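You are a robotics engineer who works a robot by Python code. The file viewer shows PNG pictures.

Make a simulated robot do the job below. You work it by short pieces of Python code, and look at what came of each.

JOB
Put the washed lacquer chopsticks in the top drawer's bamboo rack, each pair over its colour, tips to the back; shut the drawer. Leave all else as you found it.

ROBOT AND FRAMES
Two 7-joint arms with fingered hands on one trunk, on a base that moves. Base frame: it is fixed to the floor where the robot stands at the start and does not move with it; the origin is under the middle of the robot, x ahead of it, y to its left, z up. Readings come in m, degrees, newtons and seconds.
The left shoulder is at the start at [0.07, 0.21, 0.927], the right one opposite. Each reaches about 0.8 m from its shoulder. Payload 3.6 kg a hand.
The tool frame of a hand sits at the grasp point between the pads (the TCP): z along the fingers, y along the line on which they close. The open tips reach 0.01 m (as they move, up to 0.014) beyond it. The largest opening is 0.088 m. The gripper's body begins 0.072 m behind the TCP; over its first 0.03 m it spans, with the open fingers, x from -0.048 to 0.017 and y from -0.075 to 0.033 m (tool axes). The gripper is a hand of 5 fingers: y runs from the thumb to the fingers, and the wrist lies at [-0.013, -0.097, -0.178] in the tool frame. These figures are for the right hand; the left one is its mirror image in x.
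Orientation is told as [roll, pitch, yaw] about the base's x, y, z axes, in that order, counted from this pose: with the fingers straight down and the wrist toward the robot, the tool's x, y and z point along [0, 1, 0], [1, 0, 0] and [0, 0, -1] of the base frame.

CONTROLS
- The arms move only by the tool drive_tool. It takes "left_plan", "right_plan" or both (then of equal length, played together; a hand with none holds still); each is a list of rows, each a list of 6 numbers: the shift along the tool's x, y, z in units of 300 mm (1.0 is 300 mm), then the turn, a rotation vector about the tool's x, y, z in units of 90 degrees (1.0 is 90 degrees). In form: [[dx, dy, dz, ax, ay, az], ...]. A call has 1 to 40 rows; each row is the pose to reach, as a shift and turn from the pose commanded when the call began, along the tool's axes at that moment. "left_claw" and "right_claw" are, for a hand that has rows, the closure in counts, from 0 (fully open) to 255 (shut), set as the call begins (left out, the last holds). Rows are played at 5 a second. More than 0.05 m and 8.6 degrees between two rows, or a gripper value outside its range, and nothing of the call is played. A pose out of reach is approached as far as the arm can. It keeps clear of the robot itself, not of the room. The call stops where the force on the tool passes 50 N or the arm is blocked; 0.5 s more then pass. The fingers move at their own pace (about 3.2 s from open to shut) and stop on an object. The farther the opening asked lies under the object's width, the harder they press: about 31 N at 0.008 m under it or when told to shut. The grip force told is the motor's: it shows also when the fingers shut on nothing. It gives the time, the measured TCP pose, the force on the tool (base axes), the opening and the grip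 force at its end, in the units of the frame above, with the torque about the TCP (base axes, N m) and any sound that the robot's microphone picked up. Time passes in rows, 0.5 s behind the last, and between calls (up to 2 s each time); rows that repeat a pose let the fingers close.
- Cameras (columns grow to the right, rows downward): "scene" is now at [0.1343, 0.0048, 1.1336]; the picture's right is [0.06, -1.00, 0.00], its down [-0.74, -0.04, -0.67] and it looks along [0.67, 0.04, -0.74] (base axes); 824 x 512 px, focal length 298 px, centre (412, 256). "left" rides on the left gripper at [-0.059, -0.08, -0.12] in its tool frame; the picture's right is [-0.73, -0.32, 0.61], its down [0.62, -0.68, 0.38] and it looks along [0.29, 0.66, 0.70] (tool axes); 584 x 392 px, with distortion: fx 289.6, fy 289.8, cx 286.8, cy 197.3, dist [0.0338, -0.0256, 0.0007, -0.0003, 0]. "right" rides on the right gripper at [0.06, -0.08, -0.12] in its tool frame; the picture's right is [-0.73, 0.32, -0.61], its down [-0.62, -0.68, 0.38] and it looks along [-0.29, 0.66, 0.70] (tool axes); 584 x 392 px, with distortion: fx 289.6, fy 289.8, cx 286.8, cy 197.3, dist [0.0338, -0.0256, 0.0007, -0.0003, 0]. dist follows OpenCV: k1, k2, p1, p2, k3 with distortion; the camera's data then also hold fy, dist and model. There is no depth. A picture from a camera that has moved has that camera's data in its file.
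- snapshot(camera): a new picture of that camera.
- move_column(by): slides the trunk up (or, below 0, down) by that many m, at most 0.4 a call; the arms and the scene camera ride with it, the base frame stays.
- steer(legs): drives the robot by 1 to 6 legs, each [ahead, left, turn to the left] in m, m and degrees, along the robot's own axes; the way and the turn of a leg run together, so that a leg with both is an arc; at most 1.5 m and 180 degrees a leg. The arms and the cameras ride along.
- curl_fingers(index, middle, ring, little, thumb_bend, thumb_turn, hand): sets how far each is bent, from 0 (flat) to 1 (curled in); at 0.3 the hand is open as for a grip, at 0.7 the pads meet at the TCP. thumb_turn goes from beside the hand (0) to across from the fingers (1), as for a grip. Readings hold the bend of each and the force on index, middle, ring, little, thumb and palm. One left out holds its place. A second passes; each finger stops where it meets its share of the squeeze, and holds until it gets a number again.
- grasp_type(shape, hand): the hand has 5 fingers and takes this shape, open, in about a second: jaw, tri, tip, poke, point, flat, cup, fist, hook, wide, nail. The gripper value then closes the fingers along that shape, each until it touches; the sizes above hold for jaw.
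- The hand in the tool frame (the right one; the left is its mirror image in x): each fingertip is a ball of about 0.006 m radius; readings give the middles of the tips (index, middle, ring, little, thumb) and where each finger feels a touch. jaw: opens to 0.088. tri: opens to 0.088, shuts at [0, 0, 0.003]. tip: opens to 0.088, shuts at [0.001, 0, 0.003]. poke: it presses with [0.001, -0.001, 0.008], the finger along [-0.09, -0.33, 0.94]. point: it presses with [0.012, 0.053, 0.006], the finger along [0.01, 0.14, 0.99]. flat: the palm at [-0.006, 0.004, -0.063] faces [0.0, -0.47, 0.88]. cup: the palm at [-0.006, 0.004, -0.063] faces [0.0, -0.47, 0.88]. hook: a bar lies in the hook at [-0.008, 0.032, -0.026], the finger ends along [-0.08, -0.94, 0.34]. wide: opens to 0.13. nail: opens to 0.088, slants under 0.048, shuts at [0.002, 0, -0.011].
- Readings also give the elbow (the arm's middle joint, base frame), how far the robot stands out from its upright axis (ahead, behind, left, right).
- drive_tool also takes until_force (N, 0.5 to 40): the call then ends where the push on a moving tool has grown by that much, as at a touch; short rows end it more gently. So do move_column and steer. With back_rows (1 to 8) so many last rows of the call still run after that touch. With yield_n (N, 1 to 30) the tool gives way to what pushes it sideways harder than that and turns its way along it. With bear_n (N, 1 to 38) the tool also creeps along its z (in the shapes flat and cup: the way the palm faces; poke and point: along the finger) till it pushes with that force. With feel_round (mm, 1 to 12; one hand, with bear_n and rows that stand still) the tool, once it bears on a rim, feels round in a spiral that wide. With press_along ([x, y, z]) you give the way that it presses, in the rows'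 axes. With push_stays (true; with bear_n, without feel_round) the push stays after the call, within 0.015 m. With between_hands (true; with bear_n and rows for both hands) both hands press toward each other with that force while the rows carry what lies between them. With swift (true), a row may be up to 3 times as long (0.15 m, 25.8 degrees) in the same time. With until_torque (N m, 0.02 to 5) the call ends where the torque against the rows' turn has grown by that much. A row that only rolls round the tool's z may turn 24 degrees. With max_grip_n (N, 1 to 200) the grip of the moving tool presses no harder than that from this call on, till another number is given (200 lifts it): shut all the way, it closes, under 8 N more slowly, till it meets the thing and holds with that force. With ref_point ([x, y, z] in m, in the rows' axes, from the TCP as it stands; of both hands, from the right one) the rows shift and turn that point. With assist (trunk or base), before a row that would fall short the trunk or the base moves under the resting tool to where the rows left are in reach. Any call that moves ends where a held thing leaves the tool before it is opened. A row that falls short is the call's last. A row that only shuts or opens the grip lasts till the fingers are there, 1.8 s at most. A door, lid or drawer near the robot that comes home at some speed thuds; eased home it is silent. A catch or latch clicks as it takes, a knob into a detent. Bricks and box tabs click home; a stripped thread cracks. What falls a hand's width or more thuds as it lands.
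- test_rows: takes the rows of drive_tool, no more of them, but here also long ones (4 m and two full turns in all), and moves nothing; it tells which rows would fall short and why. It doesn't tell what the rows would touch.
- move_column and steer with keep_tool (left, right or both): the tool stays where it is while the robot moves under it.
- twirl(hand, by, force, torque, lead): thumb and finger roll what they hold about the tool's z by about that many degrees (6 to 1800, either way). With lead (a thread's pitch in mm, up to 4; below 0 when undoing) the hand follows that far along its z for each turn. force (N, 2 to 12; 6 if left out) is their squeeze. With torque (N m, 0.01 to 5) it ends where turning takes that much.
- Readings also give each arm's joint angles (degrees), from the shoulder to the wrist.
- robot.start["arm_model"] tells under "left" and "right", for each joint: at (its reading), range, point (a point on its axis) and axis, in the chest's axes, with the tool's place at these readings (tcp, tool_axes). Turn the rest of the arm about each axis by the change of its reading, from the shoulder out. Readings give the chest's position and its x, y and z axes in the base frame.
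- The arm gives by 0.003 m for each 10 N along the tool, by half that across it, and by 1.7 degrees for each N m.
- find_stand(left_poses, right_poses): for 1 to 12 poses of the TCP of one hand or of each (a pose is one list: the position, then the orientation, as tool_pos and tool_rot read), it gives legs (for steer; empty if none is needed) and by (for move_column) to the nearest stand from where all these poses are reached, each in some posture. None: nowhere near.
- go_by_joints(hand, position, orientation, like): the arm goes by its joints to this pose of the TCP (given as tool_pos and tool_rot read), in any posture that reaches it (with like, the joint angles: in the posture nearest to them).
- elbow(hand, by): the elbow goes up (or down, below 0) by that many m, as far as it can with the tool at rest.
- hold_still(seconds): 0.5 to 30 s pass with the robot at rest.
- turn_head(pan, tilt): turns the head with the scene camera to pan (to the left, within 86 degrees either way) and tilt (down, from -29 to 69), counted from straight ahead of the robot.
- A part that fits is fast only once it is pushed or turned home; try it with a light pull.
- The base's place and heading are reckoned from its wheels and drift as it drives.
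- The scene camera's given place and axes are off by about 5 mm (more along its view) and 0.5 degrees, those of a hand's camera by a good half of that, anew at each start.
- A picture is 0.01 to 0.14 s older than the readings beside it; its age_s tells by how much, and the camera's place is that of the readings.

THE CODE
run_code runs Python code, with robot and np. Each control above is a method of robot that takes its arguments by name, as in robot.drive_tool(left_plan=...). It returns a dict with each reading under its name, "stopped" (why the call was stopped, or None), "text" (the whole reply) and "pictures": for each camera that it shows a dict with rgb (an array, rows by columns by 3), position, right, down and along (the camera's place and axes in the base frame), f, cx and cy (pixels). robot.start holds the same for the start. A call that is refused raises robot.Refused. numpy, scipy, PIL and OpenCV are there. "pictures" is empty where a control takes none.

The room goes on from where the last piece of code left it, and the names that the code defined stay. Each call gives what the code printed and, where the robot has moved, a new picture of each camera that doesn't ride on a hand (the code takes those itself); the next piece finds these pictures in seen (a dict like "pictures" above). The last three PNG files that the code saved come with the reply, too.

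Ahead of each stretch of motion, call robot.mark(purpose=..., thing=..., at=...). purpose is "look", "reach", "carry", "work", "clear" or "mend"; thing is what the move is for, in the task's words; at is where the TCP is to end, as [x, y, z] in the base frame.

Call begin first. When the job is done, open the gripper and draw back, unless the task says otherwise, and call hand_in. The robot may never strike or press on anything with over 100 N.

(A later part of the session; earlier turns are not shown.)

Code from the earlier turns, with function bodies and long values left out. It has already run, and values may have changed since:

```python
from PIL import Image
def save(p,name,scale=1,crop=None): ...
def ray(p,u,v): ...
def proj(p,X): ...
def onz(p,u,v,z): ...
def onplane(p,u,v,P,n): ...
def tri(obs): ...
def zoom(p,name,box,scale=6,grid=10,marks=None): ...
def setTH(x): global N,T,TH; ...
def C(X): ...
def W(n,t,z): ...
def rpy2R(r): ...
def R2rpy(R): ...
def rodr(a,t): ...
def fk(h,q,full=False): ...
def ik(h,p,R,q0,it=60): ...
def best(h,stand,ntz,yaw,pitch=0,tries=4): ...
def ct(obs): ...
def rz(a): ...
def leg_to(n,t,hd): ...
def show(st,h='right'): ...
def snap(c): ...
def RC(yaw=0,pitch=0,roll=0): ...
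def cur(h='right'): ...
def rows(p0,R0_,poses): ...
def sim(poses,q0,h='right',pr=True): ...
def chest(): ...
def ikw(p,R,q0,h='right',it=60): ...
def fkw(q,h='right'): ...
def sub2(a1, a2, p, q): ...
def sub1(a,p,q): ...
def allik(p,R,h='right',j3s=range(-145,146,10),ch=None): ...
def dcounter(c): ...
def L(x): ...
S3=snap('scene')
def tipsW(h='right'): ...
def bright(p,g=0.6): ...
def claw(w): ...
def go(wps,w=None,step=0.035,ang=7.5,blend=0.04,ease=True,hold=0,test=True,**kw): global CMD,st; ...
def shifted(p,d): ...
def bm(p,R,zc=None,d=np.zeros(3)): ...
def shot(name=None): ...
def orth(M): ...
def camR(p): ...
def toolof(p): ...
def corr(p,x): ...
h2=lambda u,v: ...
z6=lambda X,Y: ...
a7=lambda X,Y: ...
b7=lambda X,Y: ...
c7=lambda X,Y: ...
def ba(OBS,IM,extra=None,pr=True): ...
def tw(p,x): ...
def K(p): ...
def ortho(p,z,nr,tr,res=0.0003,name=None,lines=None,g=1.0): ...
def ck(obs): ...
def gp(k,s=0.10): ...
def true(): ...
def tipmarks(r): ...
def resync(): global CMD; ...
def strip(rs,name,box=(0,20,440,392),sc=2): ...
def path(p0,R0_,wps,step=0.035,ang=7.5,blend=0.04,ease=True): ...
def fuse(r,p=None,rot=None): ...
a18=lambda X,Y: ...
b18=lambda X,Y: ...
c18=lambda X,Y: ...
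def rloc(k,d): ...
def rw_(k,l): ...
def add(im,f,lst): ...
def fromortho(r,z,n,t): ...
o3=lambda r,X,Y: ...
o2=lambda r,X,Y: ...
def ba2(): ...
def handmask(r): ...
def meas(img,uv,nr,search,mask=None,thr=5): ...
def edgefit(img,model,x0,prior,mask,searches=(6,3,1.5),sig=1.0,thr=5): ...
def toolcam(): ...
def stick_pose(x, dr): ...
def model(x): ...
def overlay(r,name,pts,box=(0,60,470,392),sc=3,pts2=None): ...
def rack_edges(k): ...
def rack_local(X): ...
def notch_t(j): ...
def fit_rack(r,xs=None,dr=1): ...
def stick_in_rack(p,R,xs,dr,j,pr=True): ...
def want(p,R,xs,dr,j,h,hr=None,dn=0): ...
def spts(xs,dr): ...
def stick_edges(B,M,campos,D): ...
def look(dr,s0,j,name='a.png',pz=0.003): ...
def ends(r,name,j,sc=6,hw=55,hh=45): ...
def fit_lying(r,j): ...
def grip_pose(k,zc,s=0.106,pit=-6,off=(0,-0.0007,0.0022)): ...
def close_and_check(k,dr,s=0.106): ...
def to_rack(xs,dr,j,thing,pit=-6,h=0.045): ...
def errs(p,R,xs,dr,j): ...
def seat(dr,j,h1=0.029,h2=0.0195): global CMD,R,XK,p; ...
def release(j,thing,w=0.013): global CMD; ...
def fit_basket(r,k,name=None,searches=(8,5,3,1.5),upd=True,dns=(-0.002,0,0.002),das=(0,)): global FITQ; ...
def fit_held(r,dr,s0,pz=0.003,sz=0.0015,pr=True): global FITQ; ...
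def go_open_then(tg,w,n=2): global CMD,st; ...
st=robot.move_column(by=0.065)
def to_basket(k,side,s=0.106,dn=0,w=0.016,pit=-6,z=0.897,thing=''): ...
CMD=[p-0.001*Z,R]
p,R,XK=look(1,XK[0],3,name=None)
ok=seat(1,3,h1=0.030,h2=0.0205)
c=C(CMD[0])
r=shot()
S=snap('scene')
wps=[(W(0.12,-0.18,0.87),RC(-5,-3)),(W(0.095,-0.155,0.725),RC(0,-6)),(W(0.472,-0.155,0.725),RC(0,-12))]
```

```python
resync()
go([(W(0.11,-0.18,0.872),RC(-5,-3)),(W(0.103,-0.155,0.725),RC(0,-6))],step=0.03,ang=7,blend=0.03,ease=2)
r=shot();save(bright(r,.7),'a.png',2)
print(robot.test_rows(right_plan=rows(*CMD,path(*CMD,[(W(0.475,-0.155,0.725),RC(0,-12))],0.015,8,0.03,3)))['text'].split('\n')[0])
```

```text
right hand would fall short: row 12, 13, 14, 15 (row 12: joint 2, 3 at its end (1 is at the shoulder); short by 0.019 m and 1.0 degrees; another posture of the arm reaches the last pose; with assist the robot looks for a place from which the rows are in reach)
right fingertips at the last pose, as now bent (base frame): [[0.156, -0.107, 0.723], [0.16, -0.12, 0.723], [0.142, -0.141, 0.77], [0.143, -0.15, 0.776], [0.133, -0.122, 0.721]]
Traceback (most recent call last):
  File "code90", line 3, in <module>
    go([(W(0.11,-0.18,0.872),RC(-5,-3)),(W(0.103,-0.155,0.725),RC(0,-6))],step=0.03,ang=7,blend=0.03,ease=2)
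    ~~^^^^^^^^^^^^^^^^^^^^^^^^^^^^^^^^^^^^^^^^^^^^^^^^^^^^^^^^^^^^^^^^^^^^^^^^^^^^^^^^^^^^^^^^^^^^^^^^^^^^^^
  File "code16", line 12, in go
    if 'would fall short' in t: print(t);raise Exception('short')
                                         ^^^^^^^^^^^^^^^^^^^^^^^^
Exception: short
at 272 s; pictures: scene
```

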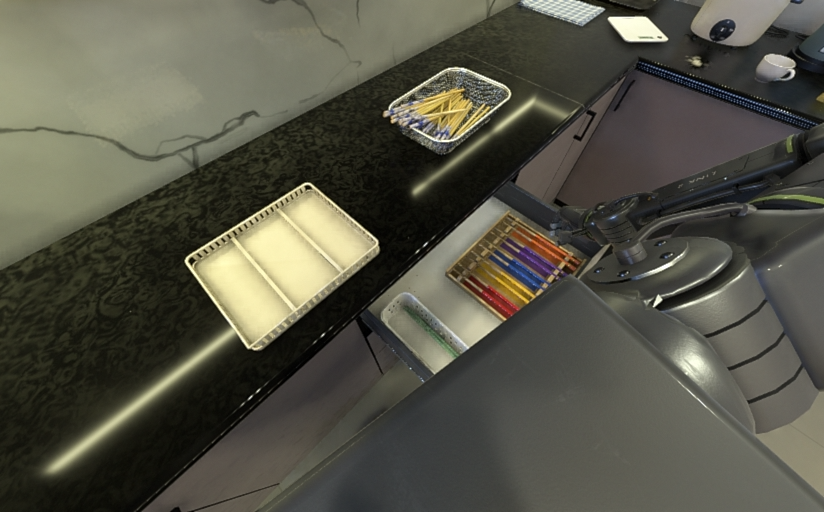

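```python
for yw,pt,ro in [(0,0,0),(20,0,0),(35,0,0),(0,0,15),(0,0,-15),(15,0,15),(15,0,-15)]:
    print((yw,pt,ro),[[q.round().astype(int).tolist() for q,mg in allik(pp,RC(yw,pt,ro),j3s=[-90]) if q[0]<130 and q[5]<0] for pp in (W(0.11,-0.18,0.87),W(0.10,-0.155,0.725),W(0.3,-0.155,0.725),W(0.47,-0.155,0.725))])
```

```text
(0, 0, 0) [[], [[-23, 81, -90, 85, -95, -59, 171]], [[9, 85, -90, 97, -80, -28, 157]], [[33, 73, -90, 88, -24, -9, 105]]]
(20, 0, 0) [[[-30, 107, -90, 101, -112, -66, 169]], [[-21, 81, -90, 80, -113, -56, 169]], [], []]
(35, 0, 0) [[[-26, 107, -90, 98, -125, -63, 167]], [[-18, 82, -90, 77, -127, -54, 169]], [[14, 84, -90, 87, -152, -26, -161]], [[37, 70, -90, 74, 159, -23, -106]]]
(0, 0, 15) [[[-30, 104, -90, 96, -113, -70, -164]], [[-21, 78, -90, 73, -115, -61, -162]], [[10, 83, -90, 86, -123, -29, -152]], []]
(0, 0, -15) [[[-35, 105, -90, 114, -82, -75, 151]], [[-24, 79, -90, 92, -78, -65, 146]], [[7, 83, -90, 104, -54, -41, 121]], [[31, 71, -90, 95, -16, -30, 87]]]
(15, 0, 15) [[[-26, 105, -90, 93, -126, -67, -165]], [[-18, 79, -90, 70, -129, -59, -163]], [[13, 82, -90, 81, -150, -32, -137]], []]
(15, 0, -15) [[[-35, 105, -90, 109, -93, -74, 147]], [[-24, 79, -90, 87, -91, -63, 145]], [[7, 84, -90, 100, -73, -34, 128]], [[31, 73, -90, 91, -29, -16, 89]]]
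at 272 s; pictures: none, as the robot has not moved
```

```python
go([(W(0.11,-0.19,0.868),RC(2,3,-15)),(W(0.10,-0.155,0.725),RC(2,0,-15))],step=0.03,ang=7,blend=0.03,ease=2)
r=shot();save(bright(r,.7),'a.png',2)
print(robot.test_rows(right_plan=rows(*CMD,path(*CMD,[(W(0.475,-0.155,0.725),RC(0,-12,-15))],0.015,8,0.03,3)))['text'].split('\n')[0])
```

```text
t 276.0 stopped None | C [ 0.1038 -0.1538  0.7272] rot [-14.7, 0.0, 19.3] F [0.1, 0.5, 0.7] gap 0.015 grip 0.1 ff [0.1, 0.0, 0.1, 0.0, 0.0, 0.0] q [13.3, 76.6, -134.7, 91.9, -72.9, -73.0, 147.8] elbow [ 0.1487 -0.1818  1.1499] chest [0.0682, 0.3635, 1.2437]
    right joints allow a turn about the tool's z of [170.0, -80.0]
   err [0.0038 0.0012 0.0022]
every row is in reach
at 276 s; pictures: scene, a.png
```

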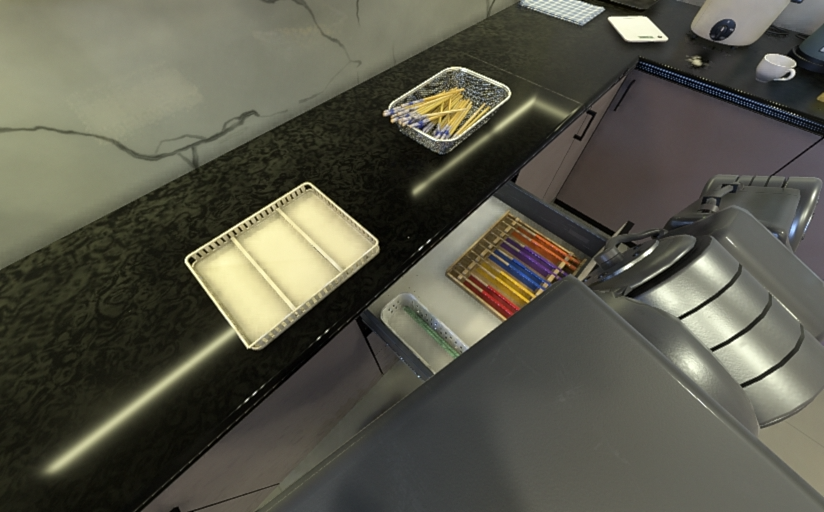

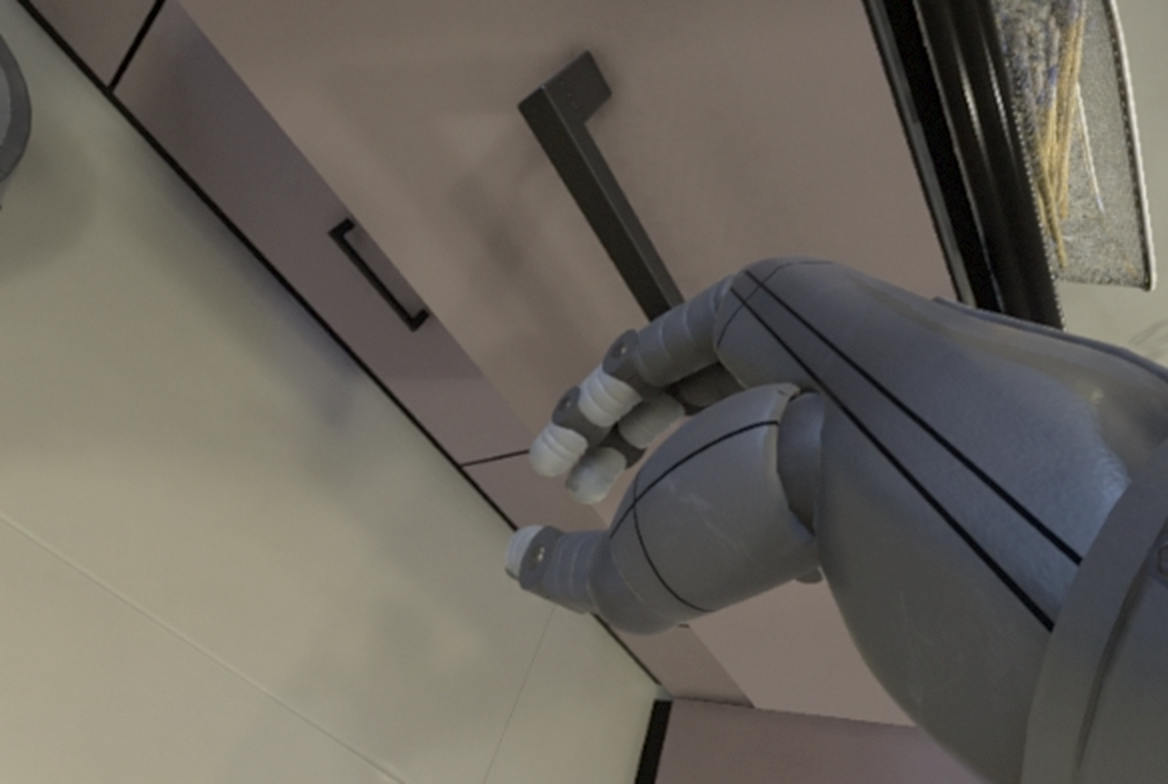

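```python
resync()
robot.mark(purpose='work',thing='top drawer',at=L(W(0.472,-0.155,0.724)))
go([(W(0.435,-0.155,0.724),RC(0,-12,-15))],step=0.013,ease=6)
assert not st['stopped']
go([(W(0.485,-0.155,0.724),RC(0,-12,-15))],step=0.003,ease=0,until_force=7)
r=shot();save(bright(r,.7),'a.png',2);S=snap('scene')
Image.fromarray(np.hstack([np.array(Image.fromarray(bright(x,.7)['rgb']).crop((340,160,540,350)).resize((800,760),Image.BICUBIC)) for x in (S3,S)])).save('b.png')
```

```text
t 283.0 stopped None | C [ 0.4308 -0.1546  0.7224] rot [-14.9, -12.2, 17.5] F [-0.7, -0.4, 0.0] gap 0.0146 grip 0.1 ff [0.1, 0.1, 0.1, 0.0, 0.1, 0.1] q [29.2, 73.5, -100.9, 95.1, -53.7, -41.2, 125.5] elbow [ 0.1986 -0.181   1.1437] chest [0.0684, 0.3633, 1.2462]
    right joints allow a turn about the tool's z of [70.0, -40.0]
   err [-0.0042  0.0004 -0.0016]
t 287.2 stopped stopped in row 17 (right hand): the force on the tool changed by as much as was asked; the commanded pose now lies on the row's line, as far along as the tool got | C [ 0.4708 -0.156   0.7225] rot [-14.9, -12.2, 17.4] F [-8.2, -2.2, 0.5] gap 0.0139 grip 0.2 ff [0.0, 7.5, 0.0, 0.0, 0.0, 0.0] q [31.9, 70.4, -98.3, 91.8, -48.6, -37.0, 120.9] elbow [ 0.2092 -0.1774  1.1306] chest [0.0681, 0.3636, 1.2456]
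    right_touch [None, [-0.0062, 0.0396, -0.0193], None, None, None]
    right joints allow a turn about the tool's z of [70.0, -30.0]
    heard click
    stopped in row 17 (right hand) the force on the tool changed by as much as was asked; the commanded pose now lies on the row's line, as far along as the tool got
   err [-0.0142 -0.001  -0.0015]
at 287 s; pictures: scene, a.png, b.png
```

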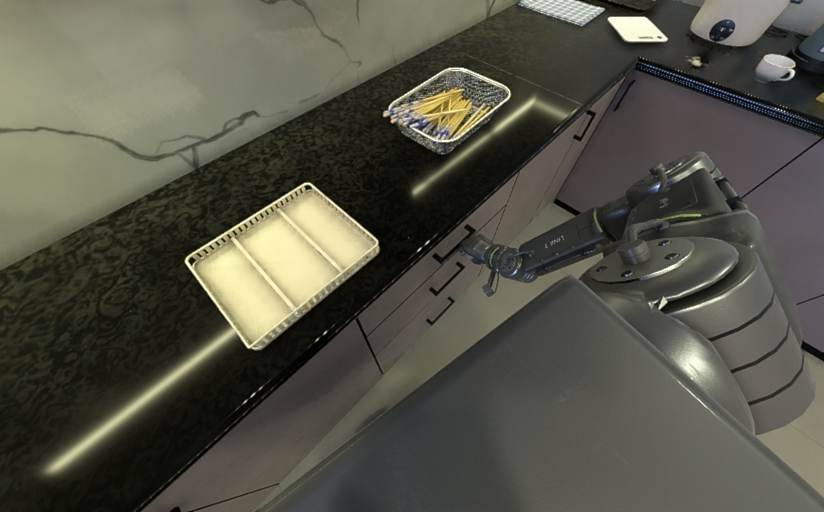

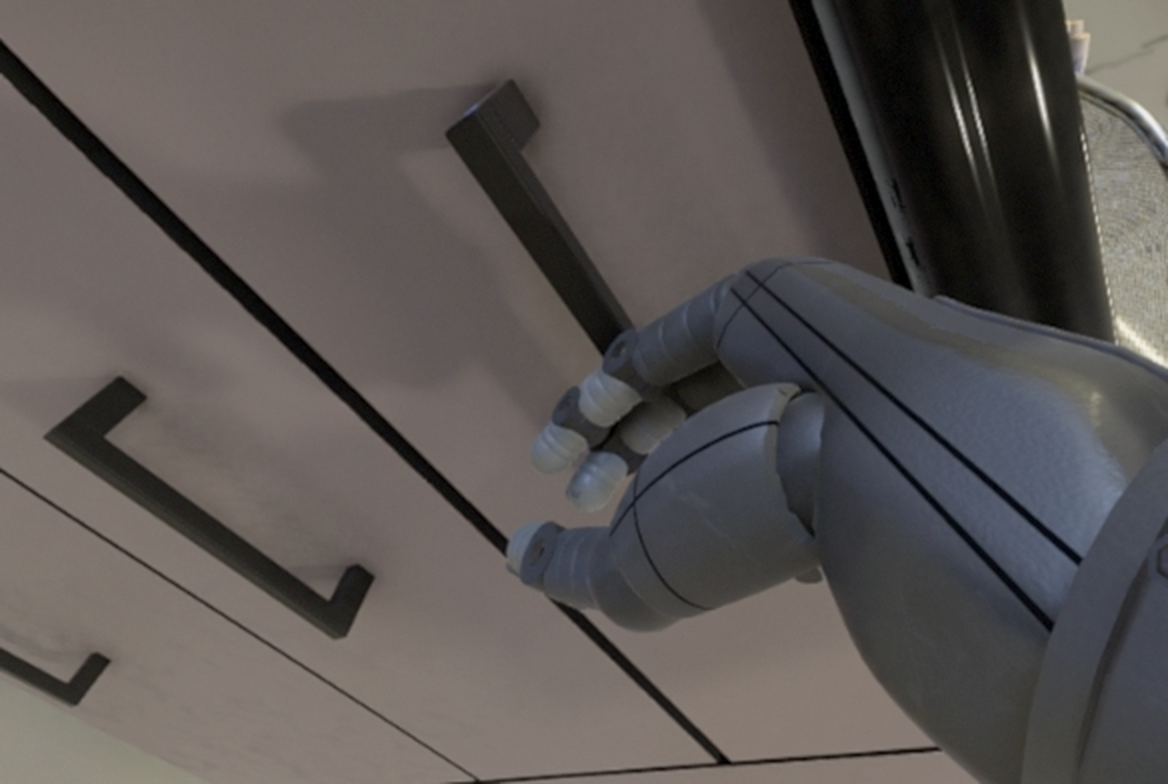

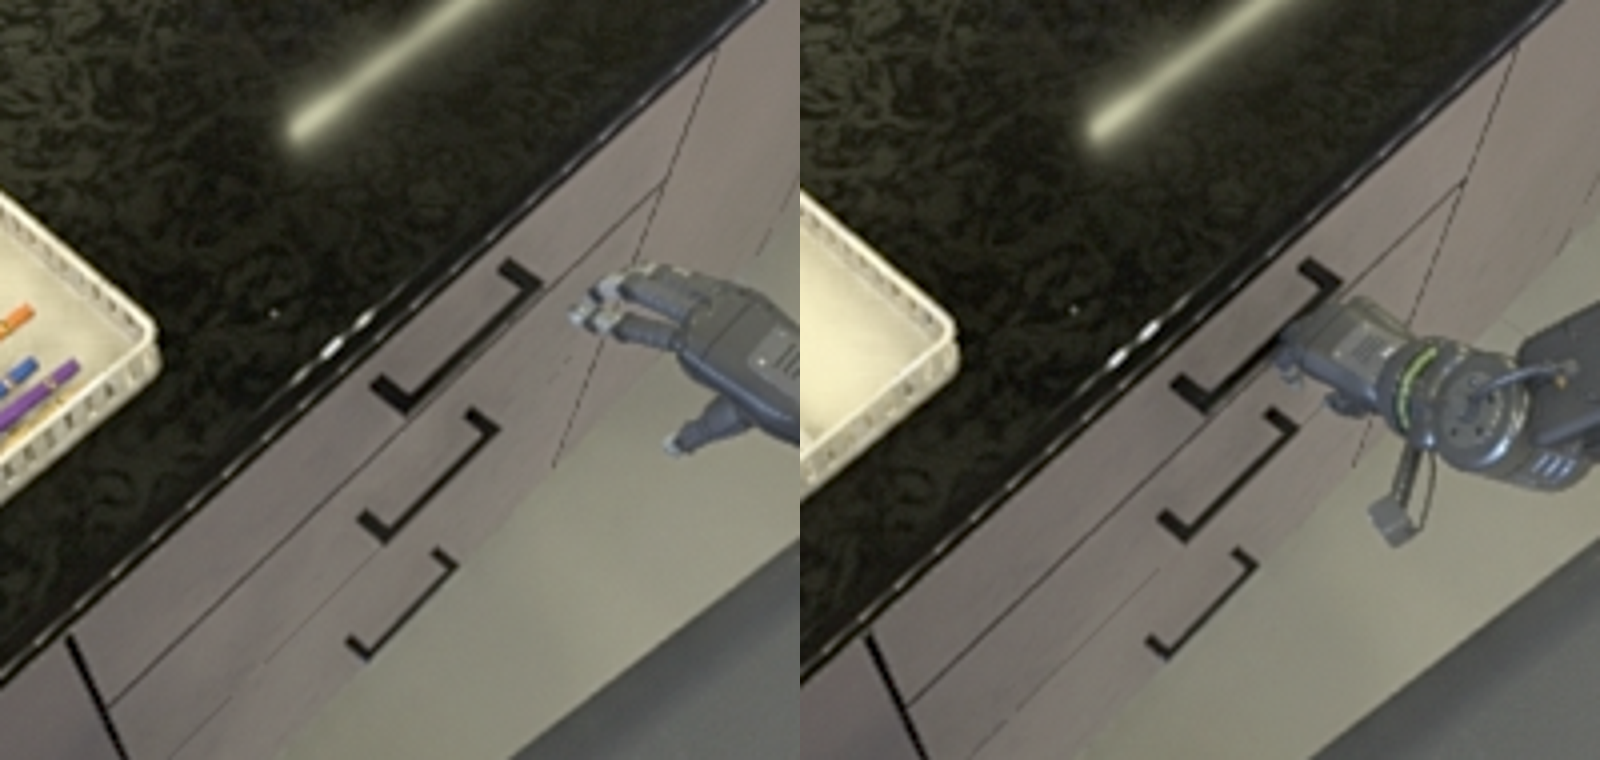

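```python
robot.mark(purpose='clear',thing='top drawer',at=L(W(0.31,-0.16,0.78)))
go([(W(0.31,-0.16,0.78),RC(0,-6,-15))],step=0.015,ease=1,w=0.088)
S=snap('scene')
Image.fromarray(np.hstack([np.array(Image.fromarray(bright(x,.7)['rgb']).crop((170,50,560,380)).resize((780,660),Image.BICUBIC)) for x in (S3,S)])).save('b.png')
```

```text
t 290.3 stopped None | C [ 0.3123 -0.1584  0.7795] rot [-15.5, -6.1, 16.9] F [-0.2, 0.7, -0.6] gap 0.0878 grip 0.0 ff [0.0, 0.0, 0.0, 0.0, 0.0, 0.0] q [20.2, 91.5, -102.9, 113.0, -58.9, -45.6, 125.9] elbow [ 0.1466 -0.1952  1.222 ] chest [0.069, 0.3635, 1.2458]
    right joints allow a turn about the tool's z of [50.0, -40.0]
   err [ 0.0023  0.0016 -0.0005]
at 290 s; pictures: scene, b.png
```

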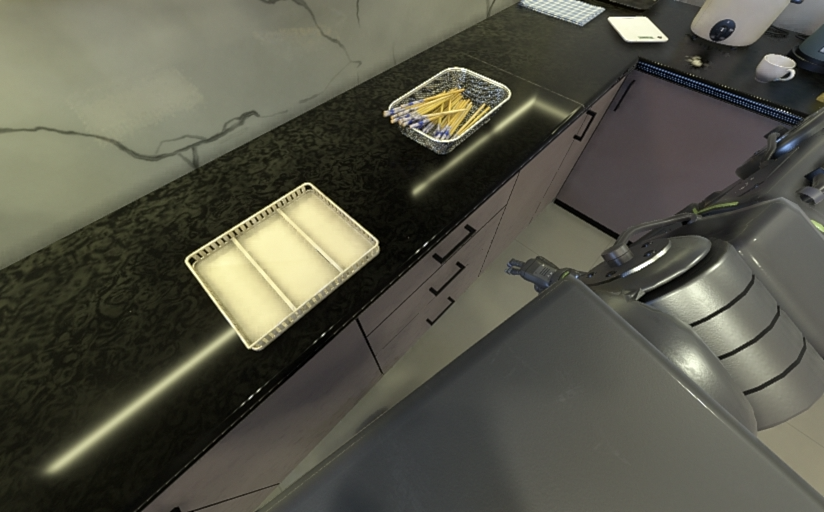

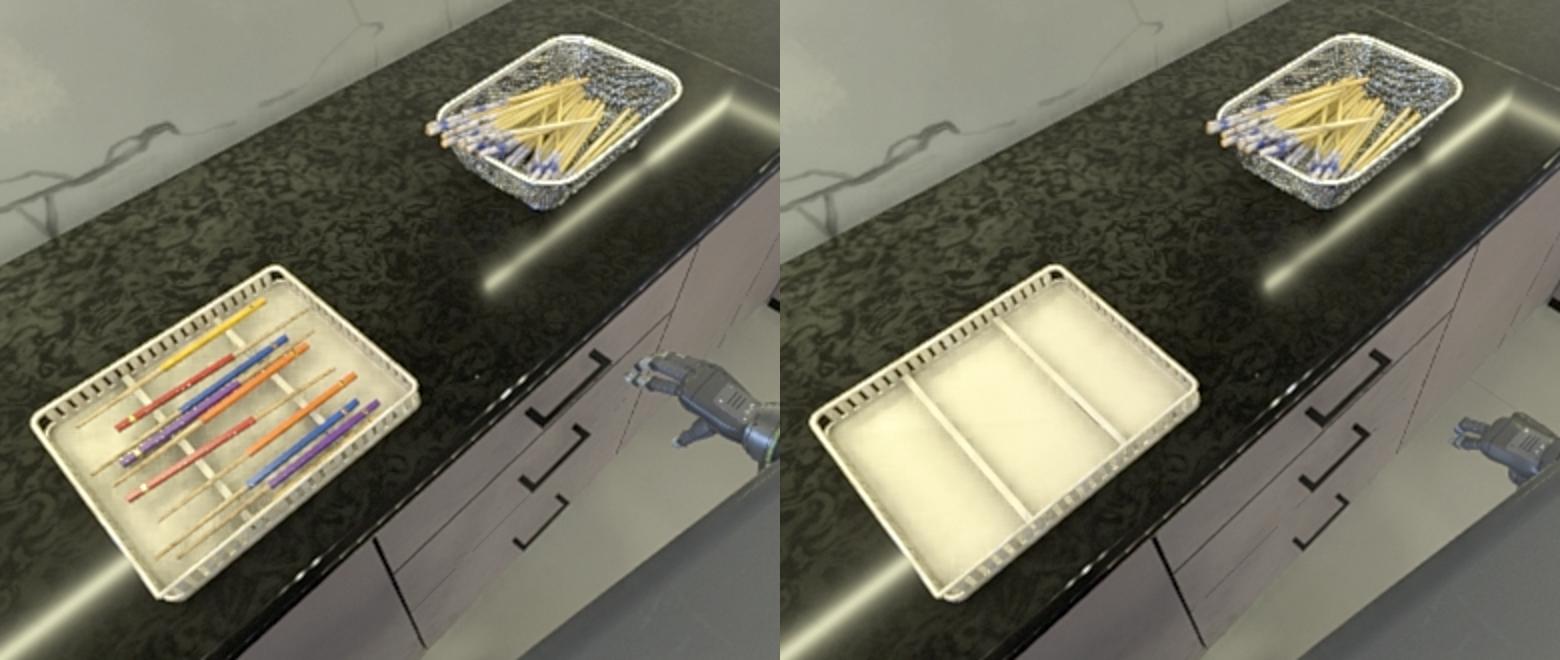

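Request:
hand_in()

```text
Handed in.
```

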